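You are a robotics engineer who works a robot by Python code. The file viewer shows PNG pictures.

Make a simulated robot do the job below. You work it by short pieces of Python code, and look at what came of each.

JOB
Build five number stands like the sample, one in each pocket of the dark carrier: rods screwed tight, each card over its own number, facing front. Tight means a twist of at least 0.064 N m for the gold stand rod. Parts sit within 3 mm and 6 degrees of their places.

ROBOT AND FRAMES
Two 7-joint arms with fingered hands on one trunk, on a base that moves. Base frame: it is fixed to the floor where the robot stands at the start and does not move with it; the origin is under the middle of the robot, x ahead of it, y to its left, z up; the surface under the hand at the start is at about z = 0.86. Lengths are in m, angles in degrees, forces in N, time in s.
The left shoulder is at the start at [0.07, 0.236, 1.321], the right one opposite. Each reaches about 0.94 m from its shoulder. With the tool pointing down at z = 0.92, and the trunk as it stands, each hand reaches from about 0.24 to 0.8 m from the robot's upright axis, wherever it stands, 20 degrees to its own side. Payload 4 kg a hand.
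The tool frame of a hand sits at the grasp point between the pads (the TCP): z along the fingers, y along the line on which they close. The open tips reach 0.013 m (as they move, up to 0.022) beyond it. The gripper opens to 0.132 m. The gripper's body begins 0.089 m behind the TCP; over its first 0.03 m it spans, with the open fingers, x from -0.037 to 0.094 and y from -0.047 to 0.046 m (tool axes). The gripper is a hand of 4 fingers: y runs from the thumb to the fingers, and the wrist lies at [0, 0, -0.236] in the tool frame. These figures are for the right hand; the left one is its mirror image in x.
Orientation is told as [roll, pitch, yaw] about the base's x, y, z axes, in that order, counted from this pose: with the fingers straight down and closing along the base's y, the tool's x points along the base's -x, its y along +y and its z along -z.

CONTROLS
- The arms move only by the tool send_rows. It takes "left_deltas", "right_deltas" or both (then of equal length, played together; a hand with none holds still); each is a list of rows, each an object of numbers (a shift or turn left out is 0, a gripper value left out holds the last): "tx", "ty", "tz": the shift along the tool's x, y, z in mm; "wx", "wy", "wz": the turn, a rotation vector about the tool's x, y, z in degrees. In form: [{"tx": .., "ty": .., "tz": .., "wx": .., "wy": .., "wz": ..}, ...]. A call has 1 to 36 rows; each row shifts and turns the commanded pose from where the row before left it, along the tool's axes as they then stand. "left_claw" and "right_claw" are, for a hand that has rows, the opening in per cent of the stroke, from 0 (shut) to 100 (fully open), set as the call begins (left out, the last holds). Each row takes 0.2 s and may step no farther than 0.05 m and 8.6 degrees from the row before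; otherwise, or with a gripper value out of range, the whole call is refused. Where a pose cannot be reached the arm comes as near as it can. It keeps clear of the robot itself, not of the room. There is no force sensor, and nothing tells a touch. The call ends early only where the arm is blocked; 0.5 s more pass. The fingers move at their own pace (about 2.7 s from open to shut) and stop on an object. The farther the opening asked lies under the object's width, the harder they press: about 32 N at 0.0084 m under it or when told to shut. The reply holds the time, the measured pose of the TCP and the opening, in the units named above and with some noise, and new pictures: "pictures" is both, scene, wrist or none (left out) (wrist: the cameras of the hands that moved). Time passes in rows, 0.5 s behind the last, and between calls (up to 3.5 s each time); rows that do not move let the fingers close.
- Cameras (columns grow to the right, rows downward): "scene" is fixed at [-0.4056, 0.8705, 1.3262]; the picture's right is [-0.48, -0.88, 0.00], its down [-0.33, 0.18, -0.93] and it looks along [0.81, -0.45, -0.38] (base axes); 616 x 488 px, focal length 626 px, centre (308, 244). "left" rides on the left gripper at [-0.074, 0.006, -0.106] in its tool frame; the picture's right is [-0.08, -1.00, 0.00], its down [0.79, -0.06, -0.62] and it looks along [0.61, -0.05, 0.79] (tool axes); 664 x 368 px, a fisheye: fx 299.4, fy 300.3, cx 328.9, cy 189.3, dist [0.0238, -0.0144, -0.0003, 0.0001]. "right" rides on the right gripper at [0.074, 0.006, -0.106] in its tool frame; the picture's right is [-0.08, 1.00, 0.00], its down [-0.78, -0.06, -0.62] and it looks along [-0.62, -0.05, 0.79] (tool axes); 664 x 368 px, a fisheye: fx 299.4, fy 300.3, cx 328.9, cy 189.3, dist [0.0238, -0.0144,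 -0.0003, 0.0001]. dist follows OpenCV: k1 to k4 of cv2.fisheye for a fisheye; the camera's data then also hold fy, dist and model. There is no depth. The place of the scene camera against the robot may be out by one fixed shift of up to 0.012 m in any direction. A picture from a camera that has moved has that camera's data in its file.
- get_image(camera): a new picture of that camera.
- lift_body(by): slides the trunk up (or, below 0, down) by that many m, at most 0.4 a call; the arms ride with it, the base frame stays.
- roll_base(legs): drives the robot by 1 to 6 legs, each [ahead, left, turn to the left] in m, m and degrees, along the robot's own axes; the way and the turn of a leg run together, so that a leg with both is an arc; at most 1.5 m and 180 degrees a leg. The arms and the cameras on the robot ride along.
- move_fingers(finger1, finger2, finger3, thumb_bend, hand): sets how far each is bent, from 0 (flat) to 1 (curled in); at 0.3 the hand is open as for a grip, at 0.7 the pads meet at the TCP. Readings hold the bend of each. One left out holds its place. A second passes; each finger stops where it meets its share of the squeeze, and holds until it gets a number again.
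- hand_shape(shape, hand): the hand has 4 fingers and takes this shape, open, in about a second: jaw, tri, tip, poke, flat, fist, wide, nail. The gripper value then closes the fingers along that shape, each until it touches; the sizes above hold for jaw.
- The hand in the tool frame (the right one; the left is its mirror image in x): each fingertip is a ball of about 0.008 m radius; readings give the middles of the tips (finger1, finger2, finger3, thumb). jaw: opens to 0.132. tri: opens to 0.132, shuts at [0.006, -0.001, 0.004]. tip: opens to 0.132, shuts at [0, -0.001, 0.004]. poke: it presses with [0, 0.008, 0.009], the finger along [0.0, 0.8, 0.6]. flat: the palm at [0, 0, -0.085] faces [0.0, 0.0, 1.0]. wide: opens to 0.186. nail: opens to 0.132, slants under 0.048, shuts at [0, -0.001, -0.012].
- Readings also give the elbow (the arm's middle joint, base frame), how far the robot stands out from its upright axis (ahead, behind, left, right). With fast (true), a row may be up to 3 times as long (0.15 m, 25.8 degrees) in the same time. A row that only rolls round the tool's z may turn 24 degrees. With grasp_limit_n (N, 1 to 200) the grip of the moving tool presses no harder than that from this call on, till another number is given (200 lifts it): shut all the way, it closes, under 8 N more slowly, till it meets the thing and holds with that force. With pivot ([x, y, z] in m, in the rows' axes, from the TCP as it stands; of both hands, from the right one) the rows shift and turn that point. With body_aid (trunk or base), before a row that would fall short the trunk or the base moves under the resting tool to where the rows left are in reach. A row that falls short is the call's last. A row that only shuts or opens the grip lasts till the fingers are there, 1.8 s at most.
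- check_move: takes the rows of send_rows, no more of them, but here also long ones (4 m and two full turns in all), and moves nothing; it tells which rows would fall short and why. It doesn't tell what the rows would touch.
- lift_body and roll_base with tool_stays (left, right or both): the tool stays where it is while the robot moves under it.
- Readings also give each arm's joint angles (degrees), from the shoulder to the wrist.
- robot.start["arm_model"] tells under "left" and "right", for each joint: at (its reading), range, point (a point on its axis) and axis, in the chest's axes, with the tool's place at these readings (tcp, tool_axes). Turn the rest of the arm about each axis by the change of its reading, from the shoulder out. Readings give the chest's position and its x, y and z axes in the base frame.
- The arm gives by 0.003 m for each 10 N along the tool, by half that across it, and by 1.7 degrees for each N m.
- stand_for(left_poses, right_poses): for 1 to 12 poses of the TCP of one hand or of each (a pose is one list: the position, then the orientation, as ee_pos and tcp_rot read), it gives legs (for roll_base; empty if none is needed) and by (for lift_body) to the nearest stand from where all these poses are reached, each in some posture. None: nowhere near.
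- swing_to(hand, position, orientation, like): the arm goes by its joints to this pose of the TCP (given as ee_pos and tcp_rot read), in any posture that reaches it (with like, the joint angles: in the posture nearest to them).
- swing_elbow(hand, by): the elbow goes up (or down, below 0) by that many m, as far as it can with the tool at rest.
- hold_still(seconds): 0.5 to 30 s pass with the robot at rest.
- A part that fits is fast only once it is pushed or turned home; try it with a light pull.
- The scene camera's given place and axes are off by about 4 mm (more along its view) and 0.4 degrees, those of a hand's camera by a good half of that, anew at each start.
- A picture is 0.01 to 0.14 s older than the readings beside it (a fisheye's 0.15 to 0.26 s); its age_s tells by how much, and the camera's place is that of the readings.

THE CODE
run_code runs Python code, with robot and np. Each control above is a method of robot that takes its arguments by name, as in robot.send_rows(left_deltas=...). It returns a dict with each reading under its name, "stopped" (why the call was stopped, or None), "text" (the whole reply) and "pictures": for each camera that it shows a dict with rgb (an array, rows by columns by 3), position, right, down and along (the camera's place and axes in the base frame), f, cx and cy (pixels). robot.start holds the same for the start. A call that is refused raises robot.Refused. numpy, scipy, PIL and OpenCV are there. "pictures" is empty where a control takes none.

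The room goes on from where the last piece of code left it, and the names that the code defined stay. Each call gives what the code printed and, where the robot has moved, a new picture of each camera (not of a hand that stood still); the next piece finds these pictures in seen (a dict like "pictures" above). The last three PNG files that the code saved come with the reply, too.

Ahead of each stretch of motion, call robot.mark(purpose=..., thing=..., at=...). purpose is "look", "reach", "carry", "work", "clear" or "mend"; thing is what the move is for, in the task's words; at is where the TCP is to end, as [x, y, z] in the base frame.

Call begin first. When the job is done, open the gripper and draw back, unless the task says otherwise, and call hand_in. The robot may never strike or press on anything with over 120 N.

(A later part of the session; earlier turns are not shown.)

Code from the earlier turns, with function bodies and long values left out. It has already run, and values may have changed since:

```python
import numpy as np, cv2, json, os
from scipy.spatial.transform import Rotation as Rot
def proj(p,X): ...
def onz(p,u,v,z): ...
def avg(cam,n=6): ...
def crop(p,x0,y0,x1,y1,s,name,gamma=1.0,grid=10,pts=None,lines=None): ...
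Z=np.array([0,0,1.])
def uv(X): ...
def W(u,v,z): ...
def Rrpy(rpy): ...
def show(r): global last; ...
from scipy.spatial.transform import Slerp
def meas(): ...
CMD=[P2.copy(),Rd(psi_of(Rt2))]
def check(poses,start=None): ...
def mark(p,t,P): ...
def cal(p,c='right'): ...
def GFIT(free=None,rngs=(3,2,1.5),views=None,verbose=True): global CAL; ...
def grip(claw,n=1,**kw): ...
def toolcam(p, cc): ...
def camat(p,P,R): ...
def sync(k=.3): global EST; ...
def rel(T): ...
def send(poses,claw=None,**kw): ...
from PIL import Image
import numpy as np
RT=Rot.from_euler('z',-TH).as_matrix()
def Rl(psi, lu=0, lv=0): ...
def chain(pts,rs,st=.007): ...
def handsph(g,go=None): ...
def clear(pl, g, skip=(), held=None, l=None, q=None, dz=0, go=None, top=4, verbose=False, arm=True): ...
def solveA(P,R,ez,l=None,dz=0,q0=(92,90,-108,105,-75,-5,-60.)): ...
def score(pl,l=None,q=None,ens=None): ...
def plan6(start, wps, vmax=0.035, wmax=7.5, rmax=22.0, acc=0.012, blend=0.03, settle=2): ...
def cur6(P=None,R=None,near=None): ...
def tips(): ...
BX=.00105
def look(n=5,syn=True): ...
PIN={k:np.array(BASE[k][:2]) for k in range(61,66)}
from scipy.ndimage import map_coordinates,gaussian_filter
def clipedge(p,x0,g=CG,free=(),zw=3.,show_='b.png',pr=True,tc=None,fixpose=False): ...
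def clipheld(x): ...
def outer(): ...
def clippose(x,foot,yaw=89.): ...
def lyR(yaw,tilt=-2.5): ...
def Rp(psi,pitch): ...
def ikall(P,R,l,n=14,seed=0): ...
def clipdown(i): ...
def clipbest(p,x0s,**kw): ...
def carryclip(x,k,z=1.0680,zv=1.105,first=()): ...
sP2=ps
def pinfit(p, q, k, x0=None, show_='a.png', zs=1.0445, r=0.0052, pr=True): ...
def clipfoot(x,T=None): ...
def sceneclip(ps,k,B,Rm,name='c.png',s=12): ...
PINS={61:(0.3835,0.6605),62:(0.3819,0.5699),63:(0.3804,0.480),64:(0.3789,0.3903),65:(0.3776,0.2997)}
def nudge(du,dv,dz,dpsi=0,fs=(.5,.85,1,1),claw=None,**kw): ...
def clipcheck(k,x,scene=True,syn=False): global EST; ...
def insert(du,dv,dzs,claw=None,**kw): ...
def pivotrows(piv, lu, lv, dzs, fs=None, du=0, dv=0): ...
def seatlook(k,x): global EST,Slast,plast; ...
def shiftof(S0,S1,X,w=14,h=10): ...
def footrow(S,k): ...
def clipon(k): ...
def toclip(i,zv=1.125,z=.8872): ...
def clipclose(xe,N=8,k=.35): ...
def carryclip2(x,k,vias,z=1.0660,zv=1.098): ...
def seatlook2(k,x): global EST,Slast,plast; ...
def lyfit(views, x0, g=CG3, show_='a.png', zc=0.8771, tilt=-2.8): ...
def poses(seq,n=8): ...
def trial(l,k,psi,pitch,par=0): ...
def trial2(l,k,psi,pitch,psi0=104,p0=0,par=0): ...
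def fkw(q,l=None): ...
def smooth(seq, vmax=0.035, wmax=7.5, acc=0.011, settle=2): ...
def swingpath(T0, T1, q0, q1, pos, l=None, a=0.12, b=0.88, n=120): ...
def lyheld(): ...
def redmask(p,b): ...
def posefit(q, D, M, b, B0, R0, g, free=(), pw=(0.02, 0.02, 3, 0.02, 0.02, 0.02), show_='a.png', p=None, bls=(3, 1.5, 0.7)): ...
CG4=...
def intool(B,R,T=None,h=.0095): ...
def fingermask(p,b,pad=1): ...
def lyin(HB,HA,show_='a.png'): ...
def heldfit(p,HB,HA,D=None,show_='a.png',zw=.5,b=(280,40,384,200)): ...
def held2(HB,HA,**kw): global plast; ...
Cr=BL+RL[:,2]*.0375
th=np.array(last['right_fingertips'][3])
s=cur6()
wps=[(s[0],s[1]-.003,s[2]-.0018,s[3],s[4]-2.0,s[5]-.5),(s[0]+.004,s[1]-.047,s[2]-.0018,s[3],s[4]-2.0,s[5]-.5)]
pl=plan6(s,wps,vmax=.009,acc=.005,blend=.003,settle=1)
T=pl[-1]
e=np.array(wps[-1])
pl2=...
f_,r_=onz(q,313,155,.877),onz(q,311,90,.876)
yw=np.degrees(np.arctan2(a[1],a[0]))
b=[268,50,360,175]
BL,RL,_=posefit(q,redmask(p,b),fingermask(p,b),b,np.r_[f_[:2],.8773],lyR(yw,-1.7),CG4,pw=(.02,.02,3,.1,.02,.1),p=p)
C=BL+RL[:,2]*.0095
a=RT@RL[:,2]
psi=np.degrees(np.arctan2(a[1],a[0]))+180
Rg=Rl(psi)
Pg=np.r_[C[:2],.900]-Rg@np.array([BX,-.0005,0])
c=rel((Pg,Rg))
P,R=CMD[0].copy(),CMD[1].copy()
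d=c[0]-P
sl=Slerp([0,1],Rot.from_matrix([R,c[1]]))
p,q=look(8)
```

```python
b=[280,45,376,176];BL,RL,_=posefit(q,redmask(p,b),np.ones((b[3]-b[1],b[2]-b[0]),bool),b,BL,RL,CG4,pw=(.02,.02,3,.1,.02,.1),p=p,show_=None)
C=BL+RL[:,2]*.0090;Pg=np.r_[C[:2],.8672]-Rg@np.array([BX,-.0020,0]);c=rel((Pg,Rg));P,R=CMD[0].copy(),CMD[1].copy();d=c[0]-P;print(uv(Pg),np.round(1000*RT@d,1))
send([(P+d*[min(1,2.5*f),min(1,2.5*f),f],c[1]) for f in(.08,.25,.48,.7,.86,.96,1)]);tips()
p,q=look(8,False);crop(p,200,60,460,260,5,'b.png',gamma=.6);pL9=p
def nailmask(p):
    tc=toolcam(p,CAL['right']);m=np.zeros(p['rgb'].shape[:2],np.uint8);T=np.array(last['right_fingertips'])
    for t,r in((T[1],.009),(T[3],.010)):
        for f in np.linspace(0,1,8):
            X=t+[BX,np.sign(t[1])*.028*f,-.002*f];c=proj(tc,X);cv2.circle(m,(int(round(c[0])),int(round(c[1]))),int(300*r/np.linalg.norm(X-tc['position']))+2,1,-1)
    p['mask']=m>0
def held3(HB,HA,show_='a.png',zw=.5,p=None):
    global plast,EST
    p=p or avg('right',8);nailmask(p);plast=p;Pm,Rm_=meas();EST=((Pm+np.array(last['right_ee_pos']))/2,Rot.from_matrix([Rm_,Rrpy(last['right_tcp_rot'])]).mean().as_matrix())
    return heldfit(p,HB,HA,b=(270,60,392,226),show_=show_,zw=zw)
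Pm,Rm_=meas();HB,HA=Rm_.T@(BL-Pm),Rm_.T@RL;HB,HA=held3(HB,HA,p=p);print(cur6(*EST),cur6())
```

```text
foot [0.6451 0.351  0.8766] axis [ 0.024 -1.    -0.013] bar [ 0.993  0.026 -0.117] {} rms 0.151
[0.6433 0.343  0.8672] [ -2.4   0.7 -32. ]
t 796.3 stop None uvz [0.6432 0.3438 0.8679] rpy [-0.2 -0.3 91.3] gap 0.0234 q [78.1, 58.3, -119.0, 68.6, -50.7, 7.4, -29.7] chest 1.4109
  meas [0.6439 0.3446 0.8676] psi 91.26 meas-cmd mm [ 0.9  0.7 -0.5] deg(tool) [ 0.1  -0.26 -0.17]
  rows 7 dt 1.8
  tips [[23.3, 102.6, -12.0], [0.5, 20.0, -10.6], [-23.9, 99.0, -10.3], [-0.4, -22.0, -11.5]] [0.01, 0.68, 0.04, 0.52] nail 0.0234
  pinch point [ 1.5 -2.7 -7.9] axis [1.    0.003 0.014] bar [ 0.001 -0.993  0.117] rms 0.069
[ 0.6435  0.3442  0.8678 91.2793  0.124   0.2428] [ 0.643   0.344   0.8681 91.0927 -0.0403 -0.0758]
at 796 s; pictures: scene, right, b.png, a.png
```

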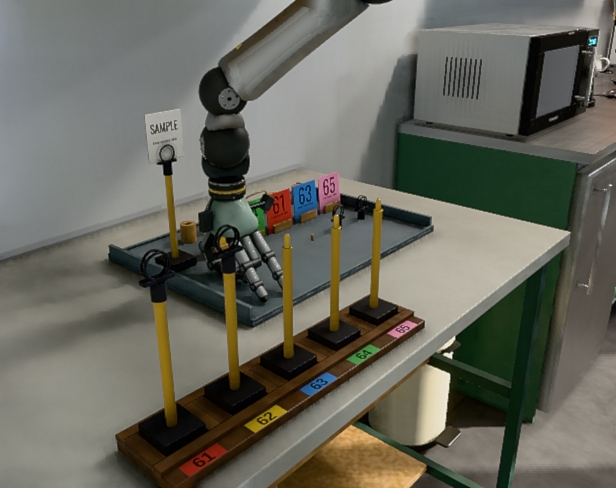

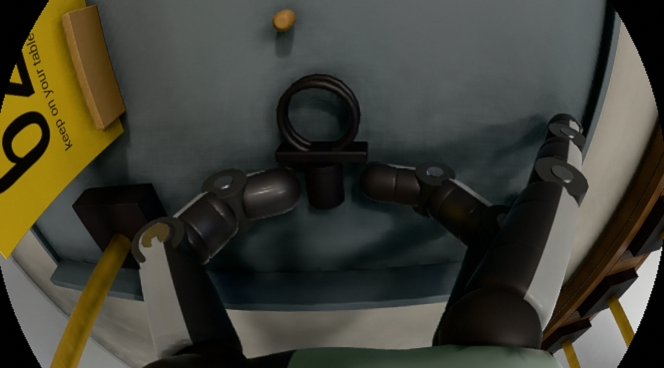

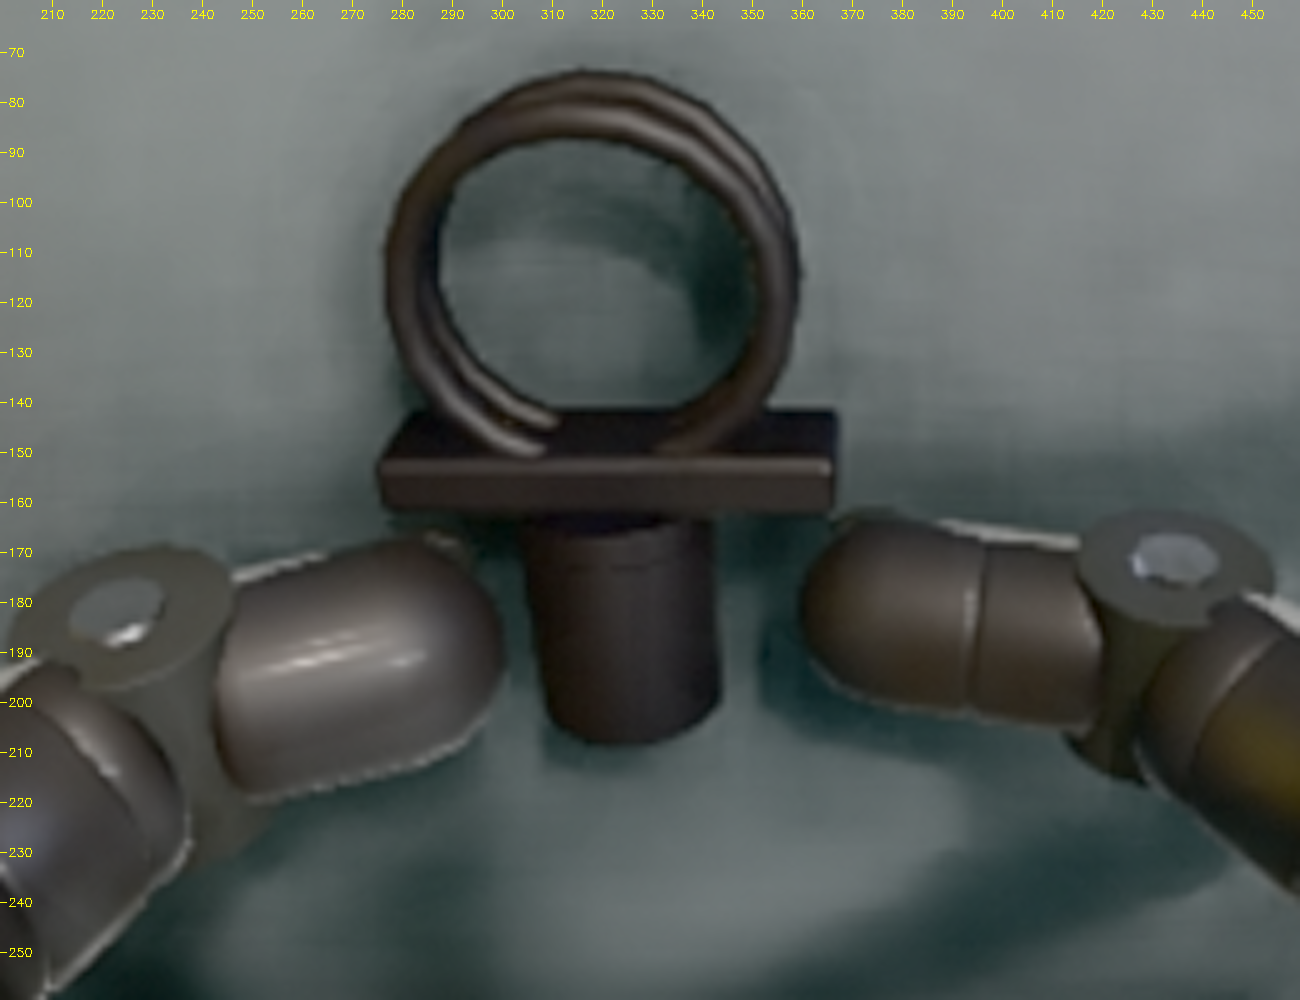

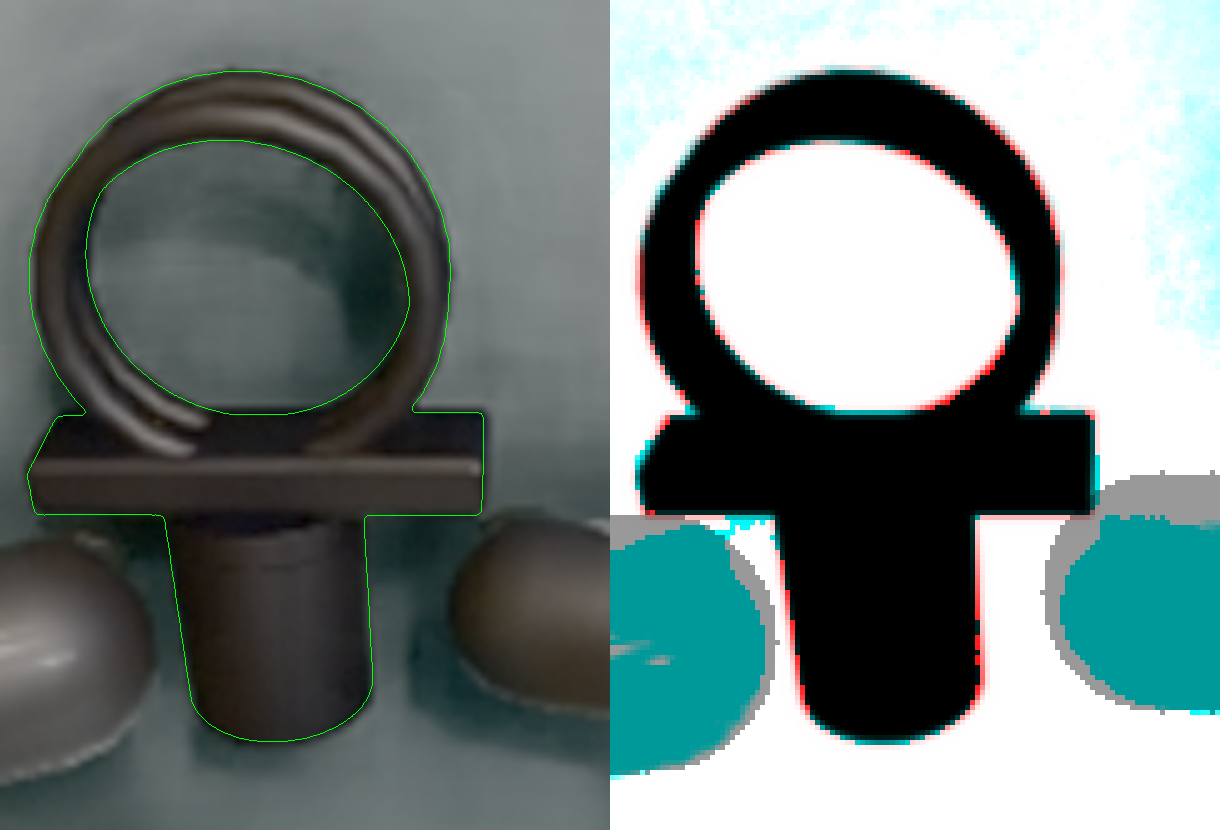

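```python
P,R=CMD[0]+CMD[1]@np.array([0,-.0013,.0016]),CMD[1].copy();send([(P,R)]);tips()
grip(0,n=1,grasp_limit_n=5);tips()
HB,HA=held3(HB,HA);crop(plast,200,60,460,260,5,'b.png',gamma=.6);print(cur6(*EST),cur6());pL10=plast
```

```text
t 796.8 stop None uvz [0.6437 0.3445 0.8673] rpy [-0.2 -0.3 91.3] gap 0.0234 q [78.0, 58.1, -119.0, 68.2, -50.6, 7.5, -29.7] chest 1.4109
  meas [0.6445 0.3456 0.8668] psi 91.18 meas-cmd mm [0.2 1.6 0.3] deg(tool) [ 0.18 -0.28 -0.09]
  rows 1 dt 0.5
  tips [[23.3, 102.6, -12.0], [0.5, 20.0, -10.6], [-23.9, 99.0, -10.3], [-0.4, -22.0, -11.5]] [0.01, 0.68, 0.04, 0.52] nail 0.0234
t 798.1 stop None uvz [0.6431 0.3444 0.8678] rpy [ 0.1 -0.2 91.4] gap 0.0114 q [78.0, 58.1, -119.0, 68.2, -50.7, 7.7, -29.8] chest 1.411
  meas [0.644  0.3459 0.8676] psi 91.29 meas-cmd mm [-0.3  1.9  1.1] deg(tool) [-0.06 -0.29 -0.19]
  rows 1 dt 1.3
  tips [[22.9, 96.9, -7.0], [-0.1, 11.7, -10.8], [-22.8, 96.6, -7.8], [-0.4, -17.1, -13.4]] [0.07, 0.73, 0.07, 0.55] nail 0.0114
  pinch point [  2.4  -2.1 -10.5] axis [ 0.999 -0.031  0.017] bar [-0.033 -0.989  0.147] rms 0.063
[ 0.6435  0.3452  0.8677 91.3433 -0.1031  0.2051] [ 0.6443  0.344   0.8665 91.0927 -0.0403 -0.0758]
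at 798 s; pictures: scene, right, a.png, b.png
```

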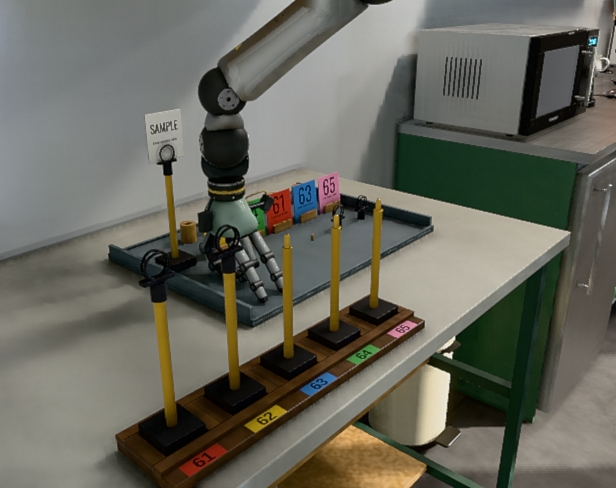

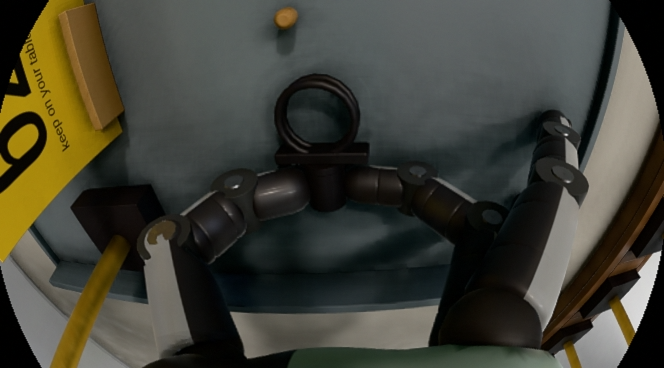

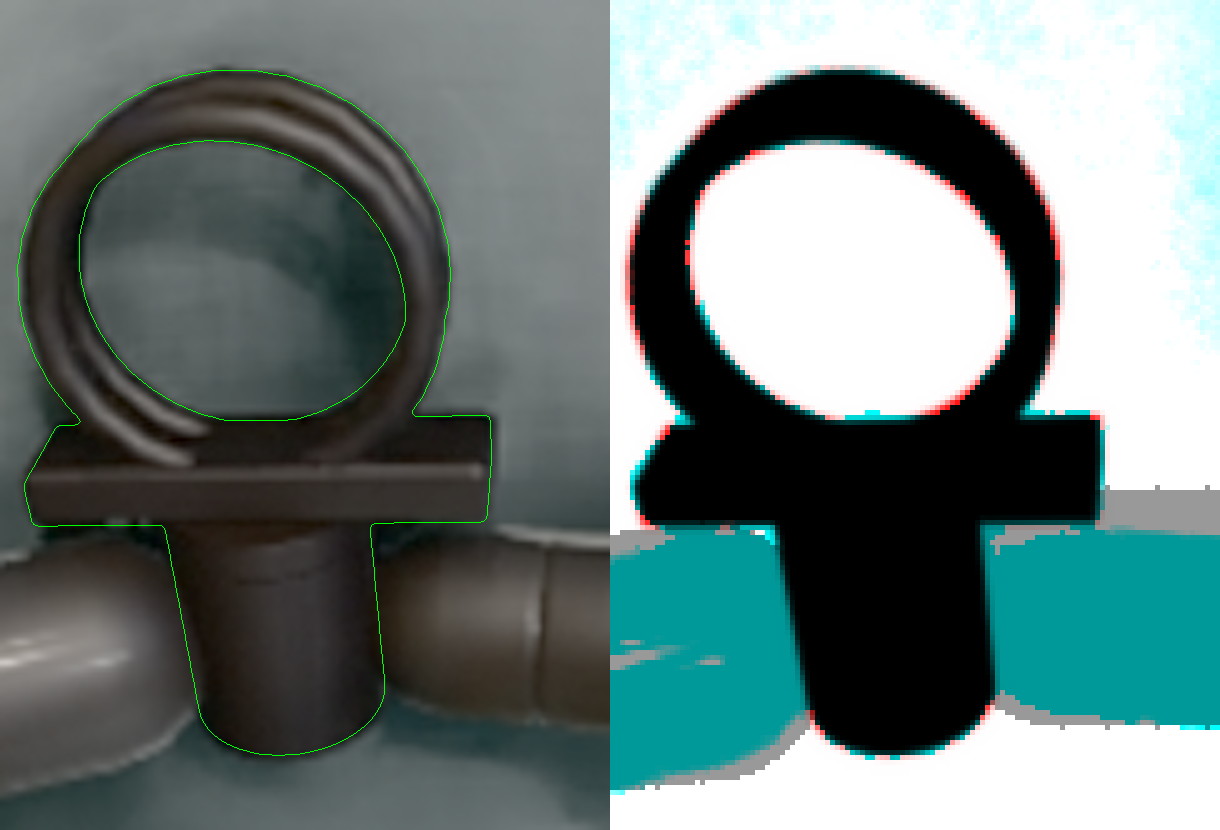

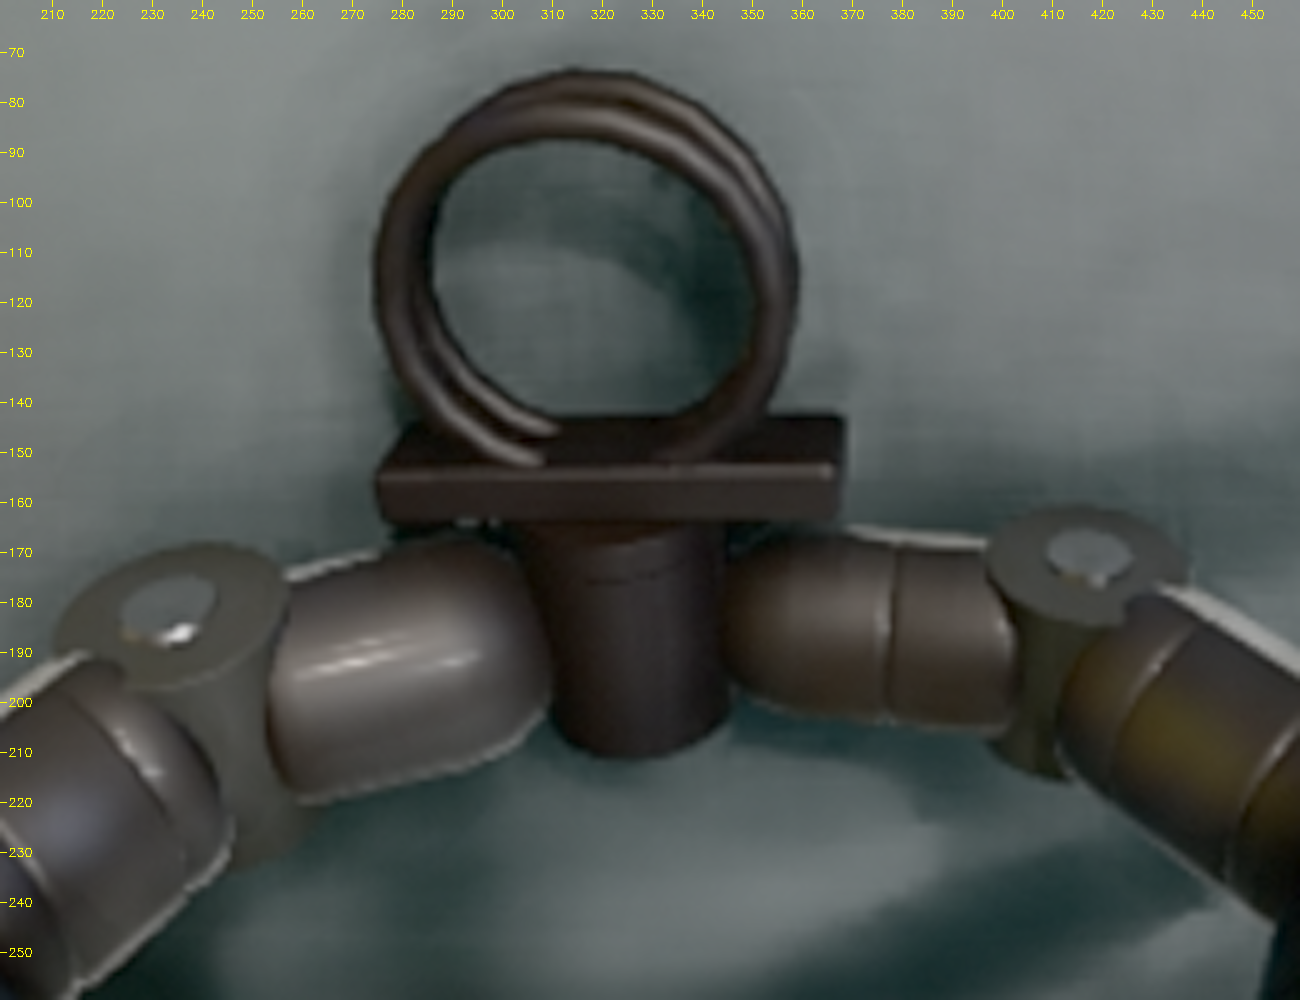

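```python
P,R=CMD[0].copy(),CMD[1].copy()
send([(P+[0,0,d],R) for d in(.004,.011,.017,.021,.023,.023,.023)]);tips()
HB,HA=held3(HB,HA);crop(plast,200,60,460,260,5,'b.png',gamma=.6);print(cur6(*EST),cur6());pL11=plast
```

```text
t 799.8 stop None uvz [0.6447 0.3437 0.8894] rpy [ 0.  -0.2 91.3] gap 0.0108 q [80.8, 60.3, -118.4, 71.3, -53.6, 6.6, -29.9] chest 1.4109
  meas [0.6434 0.3437 0.89  ] psi 91.26 meas-cmd mm [-0.9 -0.3  0.5] deg(tool) [ 0.16 -0.32 -0.17]
  rows 7 dt 1.7
  tips [[22.7, 83.1, 1.0], [-0.1, 11.7, -10.8], [-22.9, 82.8, 2.5], [-0.4, -17.1, -13.4]] [0.21, 0.73, 0.22, 0.55] nail 0.0108
  pinch point [  2.3  -2.  -10.3] axis [ 0.997 -0.027  0.065] bar [-0.038 -0.985  0.169] rms 0.056
[ 0.6441  0.3437  0.8897 91.2792  0.0537  0.2229] [ 0.6443  0.344   0.8895 91.0927 -0.0403 -0.0758]
at 800 s; pictures: scene, right, a.png, b.png
```

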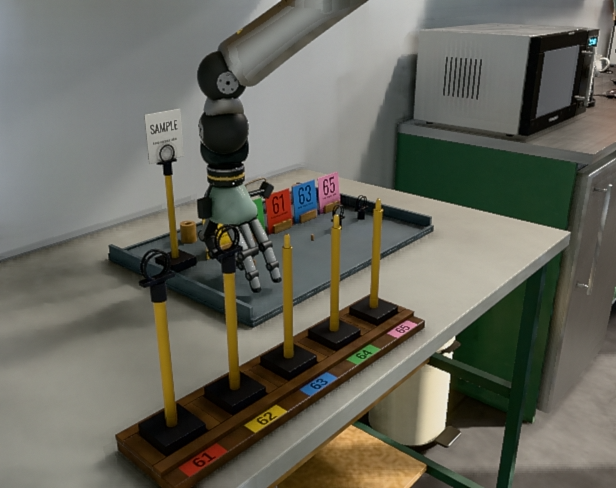

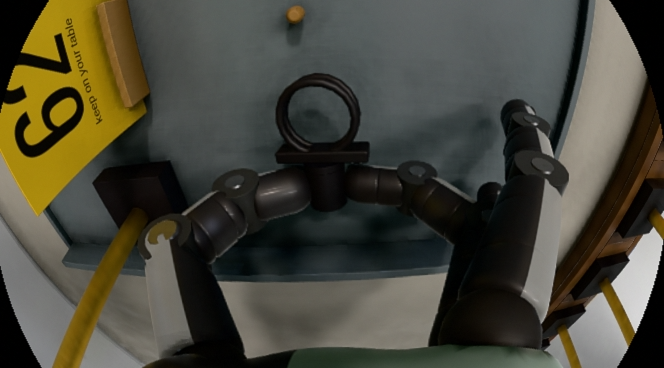

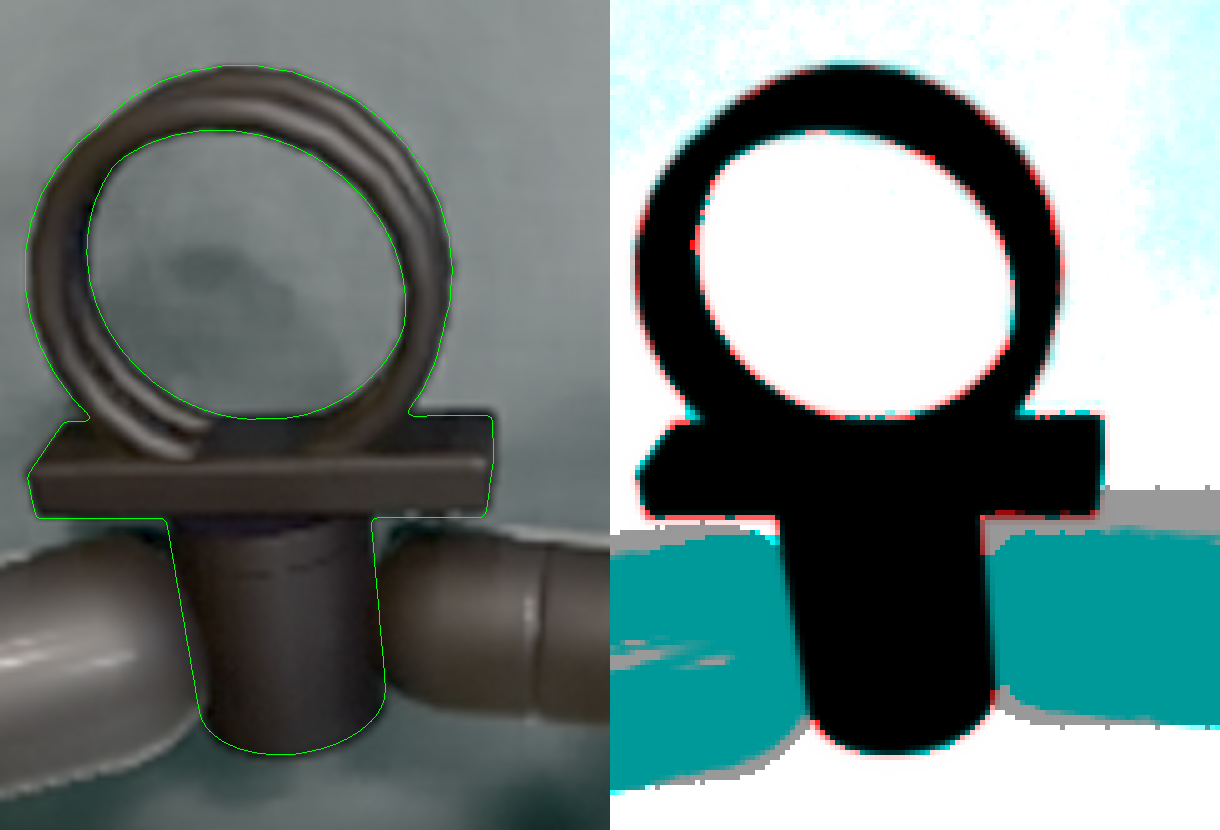

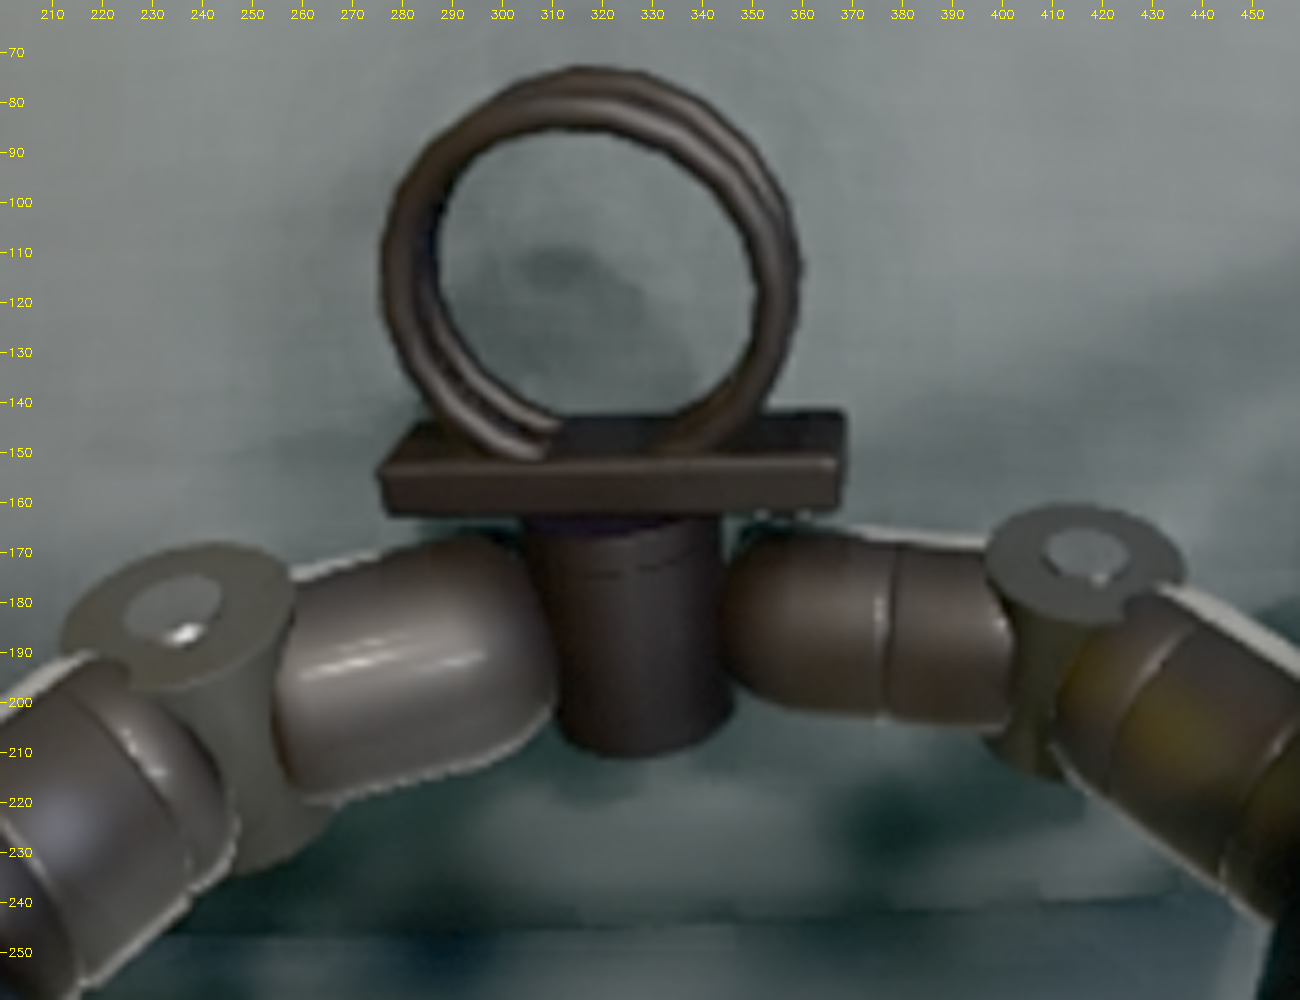

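```python
def nailheld(HB,HA):
    S=list(chain([(0,.012,-.011),(0,.038,-.014),(0,.055,-.043)],[.009,.0105,.011]))+list(chain([(0,-.017,-.013),(0,-.042,-.015),(0,-.057,-.044)],[.0098,.0115,.012]))
    S+=[np.r_[HB+HA@np.array(a),r] for a,r in [((0,0,.006),.008),((0,0,.016),.008),((.013,0,.022),.006),((-.013,0,.022),.006),((0,0,.037),.0155)]]
    return np.vstack([np.array(S),outer()])
def levelpose(HB,HA,foot,phi,extra=0):
    R=Rp(-1-phi,90);a=R@Rot.from_rotvec([0,-np.radians(extra),0]).as_matrix()@HA[:,2];w=np.cross(a,Z);R=Rot.from_rotvec(w/np.linalg.norm(w)*np.arcsin(np.linalg.norm(w))).as_matrix()@R
    return W(*foot)-R@HB,R
_hs=handsph
def palmonly(g,go=None):
    S,N=_hs(g,go);k=[i for i,n in enumerate(N) if n in('palm','box','cam','wrist')];return S[k],[N[i] for i in k]
def clearn(pl,HB,HA,**kw):
    global handsph
    handsph=palmonly
    try: return clear(pl,.05,held=nailheld(HB,HA),**kw)
    finally: handsph=_hs
PIN[63]=np.array([.3817,.4783]);print(PIN)
for phi in(22,26,30):
    T=levelpose(HB,HA,[*PIN[63],1.05],phi,2);T2=levelpose(HB,HA,[*PIN[63],1.09],phi,2)
    print(phi,uv(T[0]),np.round(RT@T[1][:,2],2),ikall(*T,last,n=8)[:1]);clearn([T2,T],HB,HA,arm=False,skip=('P63','R63'),top=5)
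```

```text
{61: array([0.3846, 0.6585]), 62: array([0.383 , 0.5682]), 63: array([0.3817, 0.4783]), 64: array([0.3784, 0.3895]), 65: array([0.3785, 0.2981])}
22 [0.3731 0.4841 1.0582] [-0.92  0.39  0.1 ] [(21, [64, 55, -110, 71, -23, 94, 115], [0.47, 0.18, 1.3])]
  gaps: R62 2 (HELD at [0.373 0.484 1.065]); K62s 2 (HELD at [0.373 0.484 1.092]); K62r 3 (HELD at [0.373 0.484 1.098]); P62 5 (HELD at [0.373 0.484 1.085]); R64 12 (HELD at [0.373 0.484 1.058]); shelf 314 (cam at [0.373 0.484 1.098])
26 [0.3735 0.4847 1.0582] [-0.89  0.45  0.1 ] [(24, [59, 58, -102, 74, -26, 90, 114], [0.47, 0.16, 1.3])]
  gaps: R62 8 (HELD at [0.374 0.485 1.065]); K62s 8 (HELD at [0.374 0.485 1.092]); K62r 9 (HELD at [0.374 0.485 1.098]); P64 10 (HELD at [0.374 0.485 1.058]); R64 10 (HELD at [0.374 0.485 1.058]); shelf 315 (cam at [0.374 0.485 1.098])
30 [0.374  0.4852 1.0582] [-0.85  0.51  0.1 ] [(28, [53, 61, -94, 76, -26, 87, 115], [0.46, 0.14, 1.29])]
  gaps: P64 9 (HELD at [0.374 0.485 1.058]); R64 9 (HELD at [0.374 0.485 1.058]); R62 14 (HELD at [0.374 0.485 1.065]); K62s 14 (HELD at [0.374 0.485 1.092]); K62r 15 (HELD at [0.374 0.485 1.098]); shelf 316 (cam at [0.374 0.485 1.098])
at 800 s; pictures: none, as the robot has not moved
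```

```python
PHI=29;sync(1)
T0=(CMD[0].copy(),CMD[1].copy());T1=levelpose(HB,HA,[*PIN[63],1.076],PHI,3);q0=np.array(last['right_joint angles'],float);q1=solveA(*T1,1.32,q0=(56,60,-96,76,-26,88,115));print(np.round(q1),uv(T1[0]))
e=uv(T1[0]);POS=[(.10,.643,.345,.925),(.33,.58,.385,1.0),(.58,.48,.44,1.09),(.76,.405,.475,1.125),(.89,e[0]+.002,e[1]-.001,1.112)]
sw=smooth(swingpath(T0,T1,q0,q1,POS,a=.08,b=.86),vmax=.036,wmax=7.8);print(len(sw))
Q=clearn(sw,HB,HA,top=8);print(score(sw));r=check(sw+[(T1[0]-[0,0,.015],T1[1]),(T1[0]-[0,0,.03],T1[1])])
```

```text
[  55.   64. -100.   82.    1.   87.  140.] [0.374  0.485  1.0844]
29
  model0: err 0 margin 24 (j5) elbow z 1.293..1.388 end [0.462 0.15  1.293] [ 55  60 -90  76 -49  87  98] dq 4
  model1: err 0 margin 24 (j5) elbow z 1.292..1.387 end [0.463 0.155 1.292] [ 55  59 -89  75 -53  87  95] dq 5
  gaps: K62s 12 (HELD at [0.374 0.485 1.084]); P63 13 (HELD at [0.374 0.485 1.084]); K62r 13 (HELD at [0.374 0.485 1.09 ]); trayfloor 15 (HELD at [0.644 0.344 0.895]); P62 15 (HELD at [0.374 0.485 1.084]); R62 17 (HELD at [0.374 0.485 1.084]); P64 17 (HELD at [0.374 0.485 1.084]); table 21 (HELD at [0.644 0.344 0.895]); shelf 85 (arm at [0.636 0.35  0.944])
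(array([0.0851, 0.0856, 0.0826]), array([24.3478, 23.8716, 25.3453]), array([0., 0., 0.]), array([1.2932, 1.2921, 1.2927]))
31 rows: every row is in reach
right fingertips at the last pose, as now bent (base frame): [[0.205, 0.667, 1.075], [0.201, 0.595, 1.053], [0.199, 0.667, 1.029], [0.198, 0.566, 1.054]]
at 800 s; pictures: scene
```

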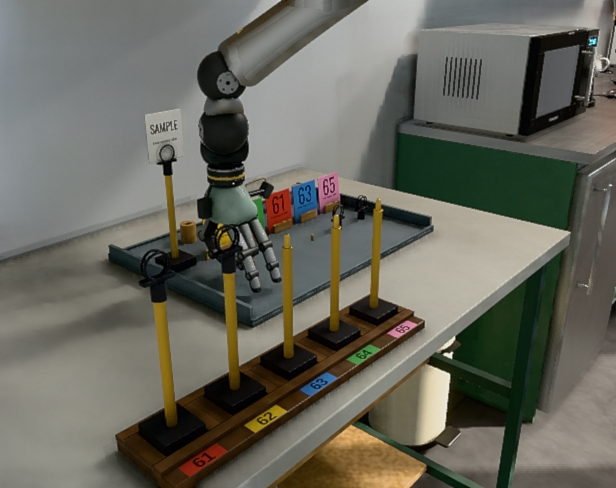

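```python
mark('carry','clip',levelpose(HB,HA,[*PIN[63],1.047],PHI,3)[0])
send(sw);tips()
p=avg('right',8);nailmask(p);pL12=p;crop(p,230,50,430,290,5,'b.png',gamma=.6)
S=avg('scene',10);sL12=S;c=proj(cal(S,'scene'),W(*PINS[63],1.075));crop(S,c[0]-45,c[1]-55,c[0]+45,c[1]+40,10,'c.png',gamma=.6)
```

```text
t 805.7 stop None uvz [0.3755 0.4863 1.0852] rpy [-165.1   83.   164.8] gap 0.0108 q [54.9, 59.6, -89.7, 75.4, -49.6, 87.7, 98.3] chest 1.4105
  meas [0.3745 0.4865 1.0849] psi -30.1 meas-cmd mm [0.5 1.4 0.5] deg(tool) [-0.22  0.09  0.27]
  rows 29 dt 5.9
  tips [[22.7, 83.1, 1.0], [-0.1, 11.7, -10.8], [-22.9, 82.8, 2.5], [-0.4, -17.1, -13.4]] [0.21, 0.73, 0.22, 0.55] nail 0.0108
at 806 s; pictures: scene, right, b.png, c.png
```

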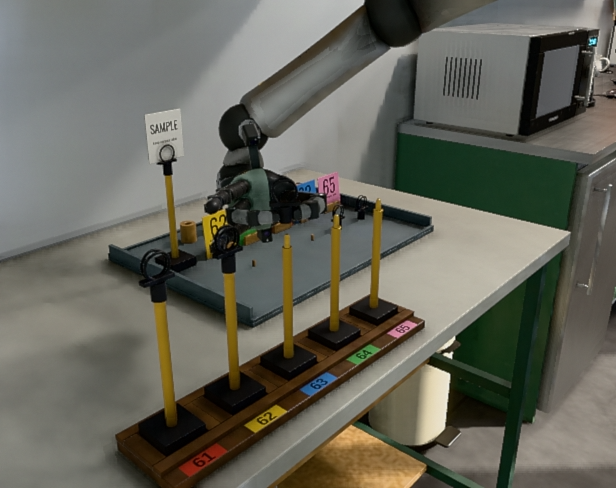

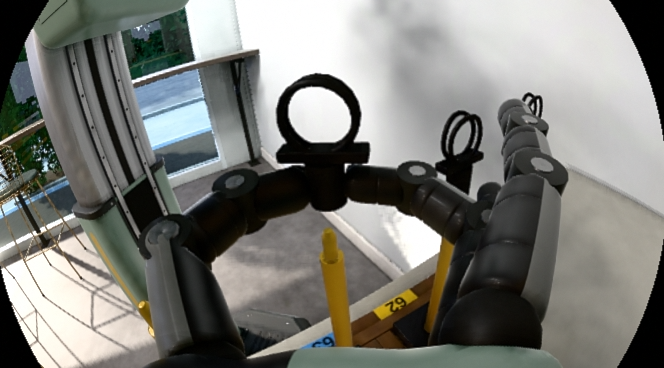

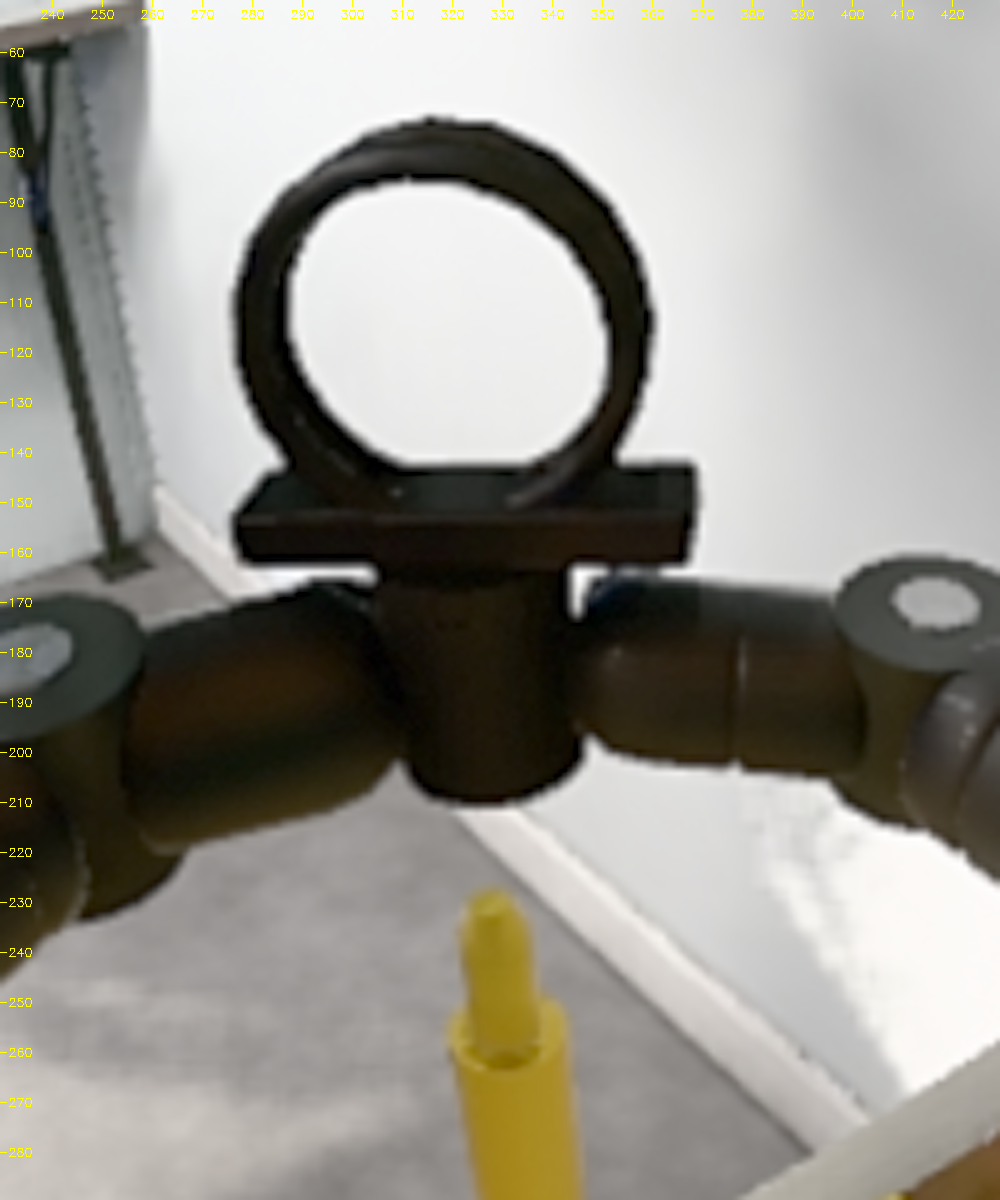

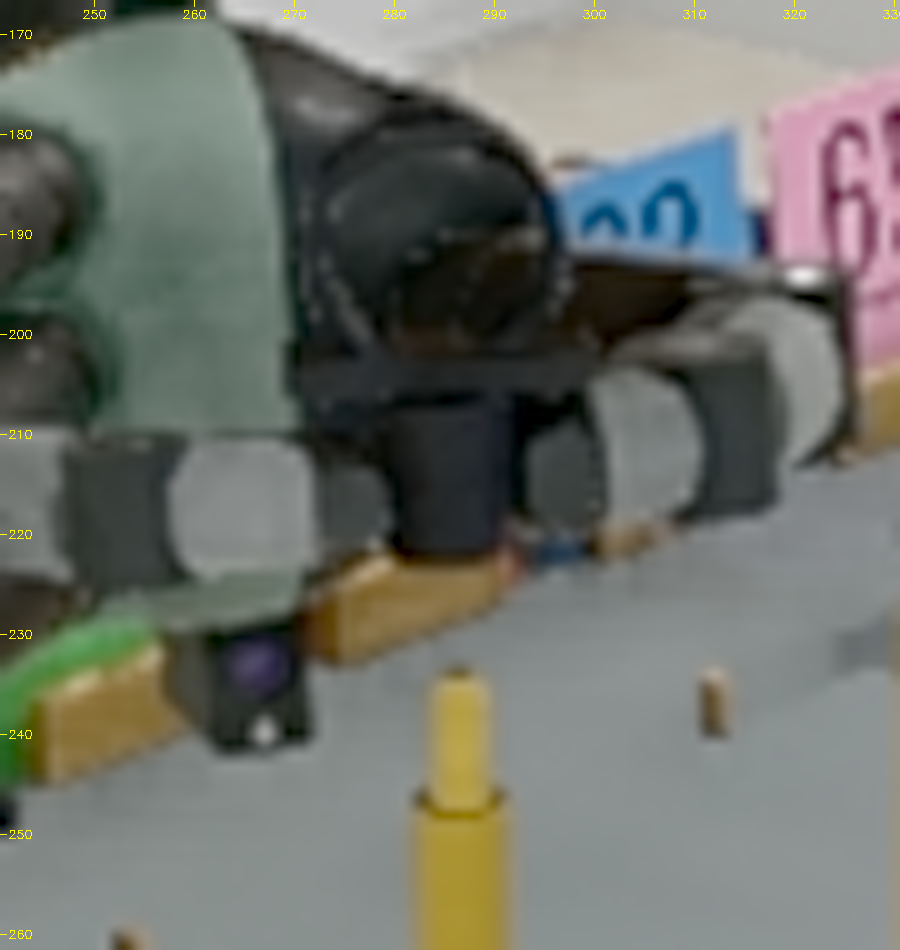

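```python
def rodsil(q,B,A,box,ss=4):
    x0,y0,x1,y1=box;m=np.zeros(((y1-y0)*ss,(x1-x0)*ss),np.uint8);f=lambda X:np.round(((proj(q,X)-[x0,y0]+.5)*ss-.5)*16).astype(np.int32)
    e1=np.cross(A,[.3,1,.2]);e1/=np.linalg.norm(e1);e2=np.cross(A,e1);t=np.linspace(0,2*np.pi,24,endpoint=False);c=lambda z,r:B+A*z+r*(np.outer(np.cos(t),e1)+np.outer(np.sin(t),e2))
    for s in([(.016,.0017),(.0135,.0035),(0,.0035)],[(0,.0056),(-.015,.0056)],[(-.015,.0056),(-.03,.0056)],[(-.03,.0056),(-.05,.0056)]): cv2.fillConvexPoly(m,cv2.convexHull(f(np.vstack([c(*a) for a in s]))),255,cv2.LINE_AA,4)
    return cv2.GaussianBlur(cv2.resize(m.astype(np.float32)/255,(x1-x0,y1-y0),interpolation=cv2.INTER_AREA),(0,0),.6)
def levelcheck(k,HB,HA,p,S):
    global EST
    Pm,Rm_=meas();EST=((Pm+np.array(last['right_ee_pos']))/2,Rot.from_matrix([Rm_,Rrpy(last['right_tcp_rot'])]).mean().as_matrix())
    b=(270,60,392,226);g=p['frgb'][b[1]:b[3],b[0]:b[2]].mean(2);D=np.clip((135-g)/70,0,1)*(np.arange(b[1],b[3])[:,None]<214);D[125:]=np.clip((100-g[125:])/50,0,1)*(np.arange(b[1]+125,b[3])[:,None]<214)
    HB,HA=heldfit(p,HB,HA,D=D,b=b,zw=6)
    ft=EST[0]+EST[1]@HB;A=RT@EST[1]@HA;print('  foot',uv(ft),'lean',np.round(np.degrees(A[:2,2]),1),'bar yaw',round(np.degrees(np.arctan2(A[1,0],A[0,0]))+90,1))
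    q=camat(p,*EST);bb=[305,212,360,290];F=p['frgb'][bb[1]:bb[3],bb[0]:bb[2]];Y=np.clip((((F[...,0]+F[...,1])/2-F[...,2])/(F.mean(2)+25)-.15)/.45,0,1);B0=W(*PIN[k],1.0445)
    qs=cal(S,'scene');c=proj(qs,W(*PINS[k],1.0445));cf=proj(qs,W(*PINS[k],uv(ft)[2]));gs=S['frgb'][...,0];r=np.arange(cf[1]-4,cf[1]+8,.05);pf=np.mean([map_coordinates(gs,[r,np.full_like(r,cf[0]+o)],order=1) for o in(-2,-1,0,1)],0);lo=pf[:20].mean();hi=np.percentile(pf,92);row=r[np.argmax(pf>lo+.5*(hi-lo))]
    def rim(d):
        C=W(*PINS[k],1.0445)+d;n=(np.array(qs['position'])-C)*[1,1,0];return proj(qs,C+.0070*n/np.linalg.norm(n))[1]
    z=np.zeros(3)
    for bl in(3,1,.5):
        f=lambda z:np.r_[cv2.GaussianBlur(rodsil(q,B0+W(*z)/1000,Z,bb)-Y,(0,0),bl).ravel(),6*(rim(ft-B0-W(*z)/1000)+ROWB[k]-row)]
        J=lambda z,h=.15:np.array([(f(z+h*e)-f(z-h*e))/(2*h) for e in np.eye(3)]).T
        for it in range(5): z=z-np.linalg.lstsq(J(z),f(z),rcond=None)[0]
    B=B0+W(*z)/1000;print('  shoulder',uv(B),'pin - foot mm',np.round(1000*RT@(B-ft),1),'row',round(row,2),'row res',round(f(z)[-1]/6,2))
    r_=rodsil(q,B,Z,bb);Image.fromarray(cv2.resize((np.dstack([1-Y,1-r_,1-r_])*255).astype(np.uint8),None,fx=8,fy=8,interpolation=cv2.INTER_NEAREST)).save('b.png')
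    d=RT@(ft-B);sceneclip(S,k,W(*(np.array(PINS[k])+d[:2]),1.0445+d[2]),EST[1]@HA);return HB,HA,-d
# row bias of the scene picture at each rod: shoulder's front rim, seen against predicted
def shrow(S,k):
    qs=cal(S,'scene');C=W(*PINS[k],1.0445);n=(np.array(qs['position'])-C)*[1,1,0];n/=np.linalg.norm(n);c=proj(qs,C+.0045*n);r=np.arange(c[1]-2.5,c[1]+2.5,.05);pf=np.mean([map_coordinates(S['frgb'].mean(2),[r,np.full_like(r,c[0]+o)],order=3) for o in(-1.5,-.75,0,.75)],0);return r[pf.argmin()]-c[1]
print([round(shrow(sP2,k),2) for k in(61,62,63,64,65)],round(shrow(sL12,63),2));ROWB={k:shrow(sP2,k) for k in(63,64,65)}
HB,HA,d=levelcheck(63,HB,HA,pL12,sL12)
```

```text
[np.float64(-0.3), np.float64(-0.3), np.float64(-0.2), np.float64(0.1), np.float64(-0.7)] -0.2
  pinch point [  1.9  -2.  -10.2] axis [ 0.997 -0.022  0.076] bar [-0.035 -0.986  0.163] rms 0.052
  foot [0.3827 0.4796 1.0763] lean [ 2.4 -0.8] bar yaw -39.6
  shoulder [0.382  0.4777 1.0441] pin - foot mm [ -0.6  -1.9 -32.2] row 223.36 row res -0.01
at 806 s; pictures: a.png, b.png, c.png
```

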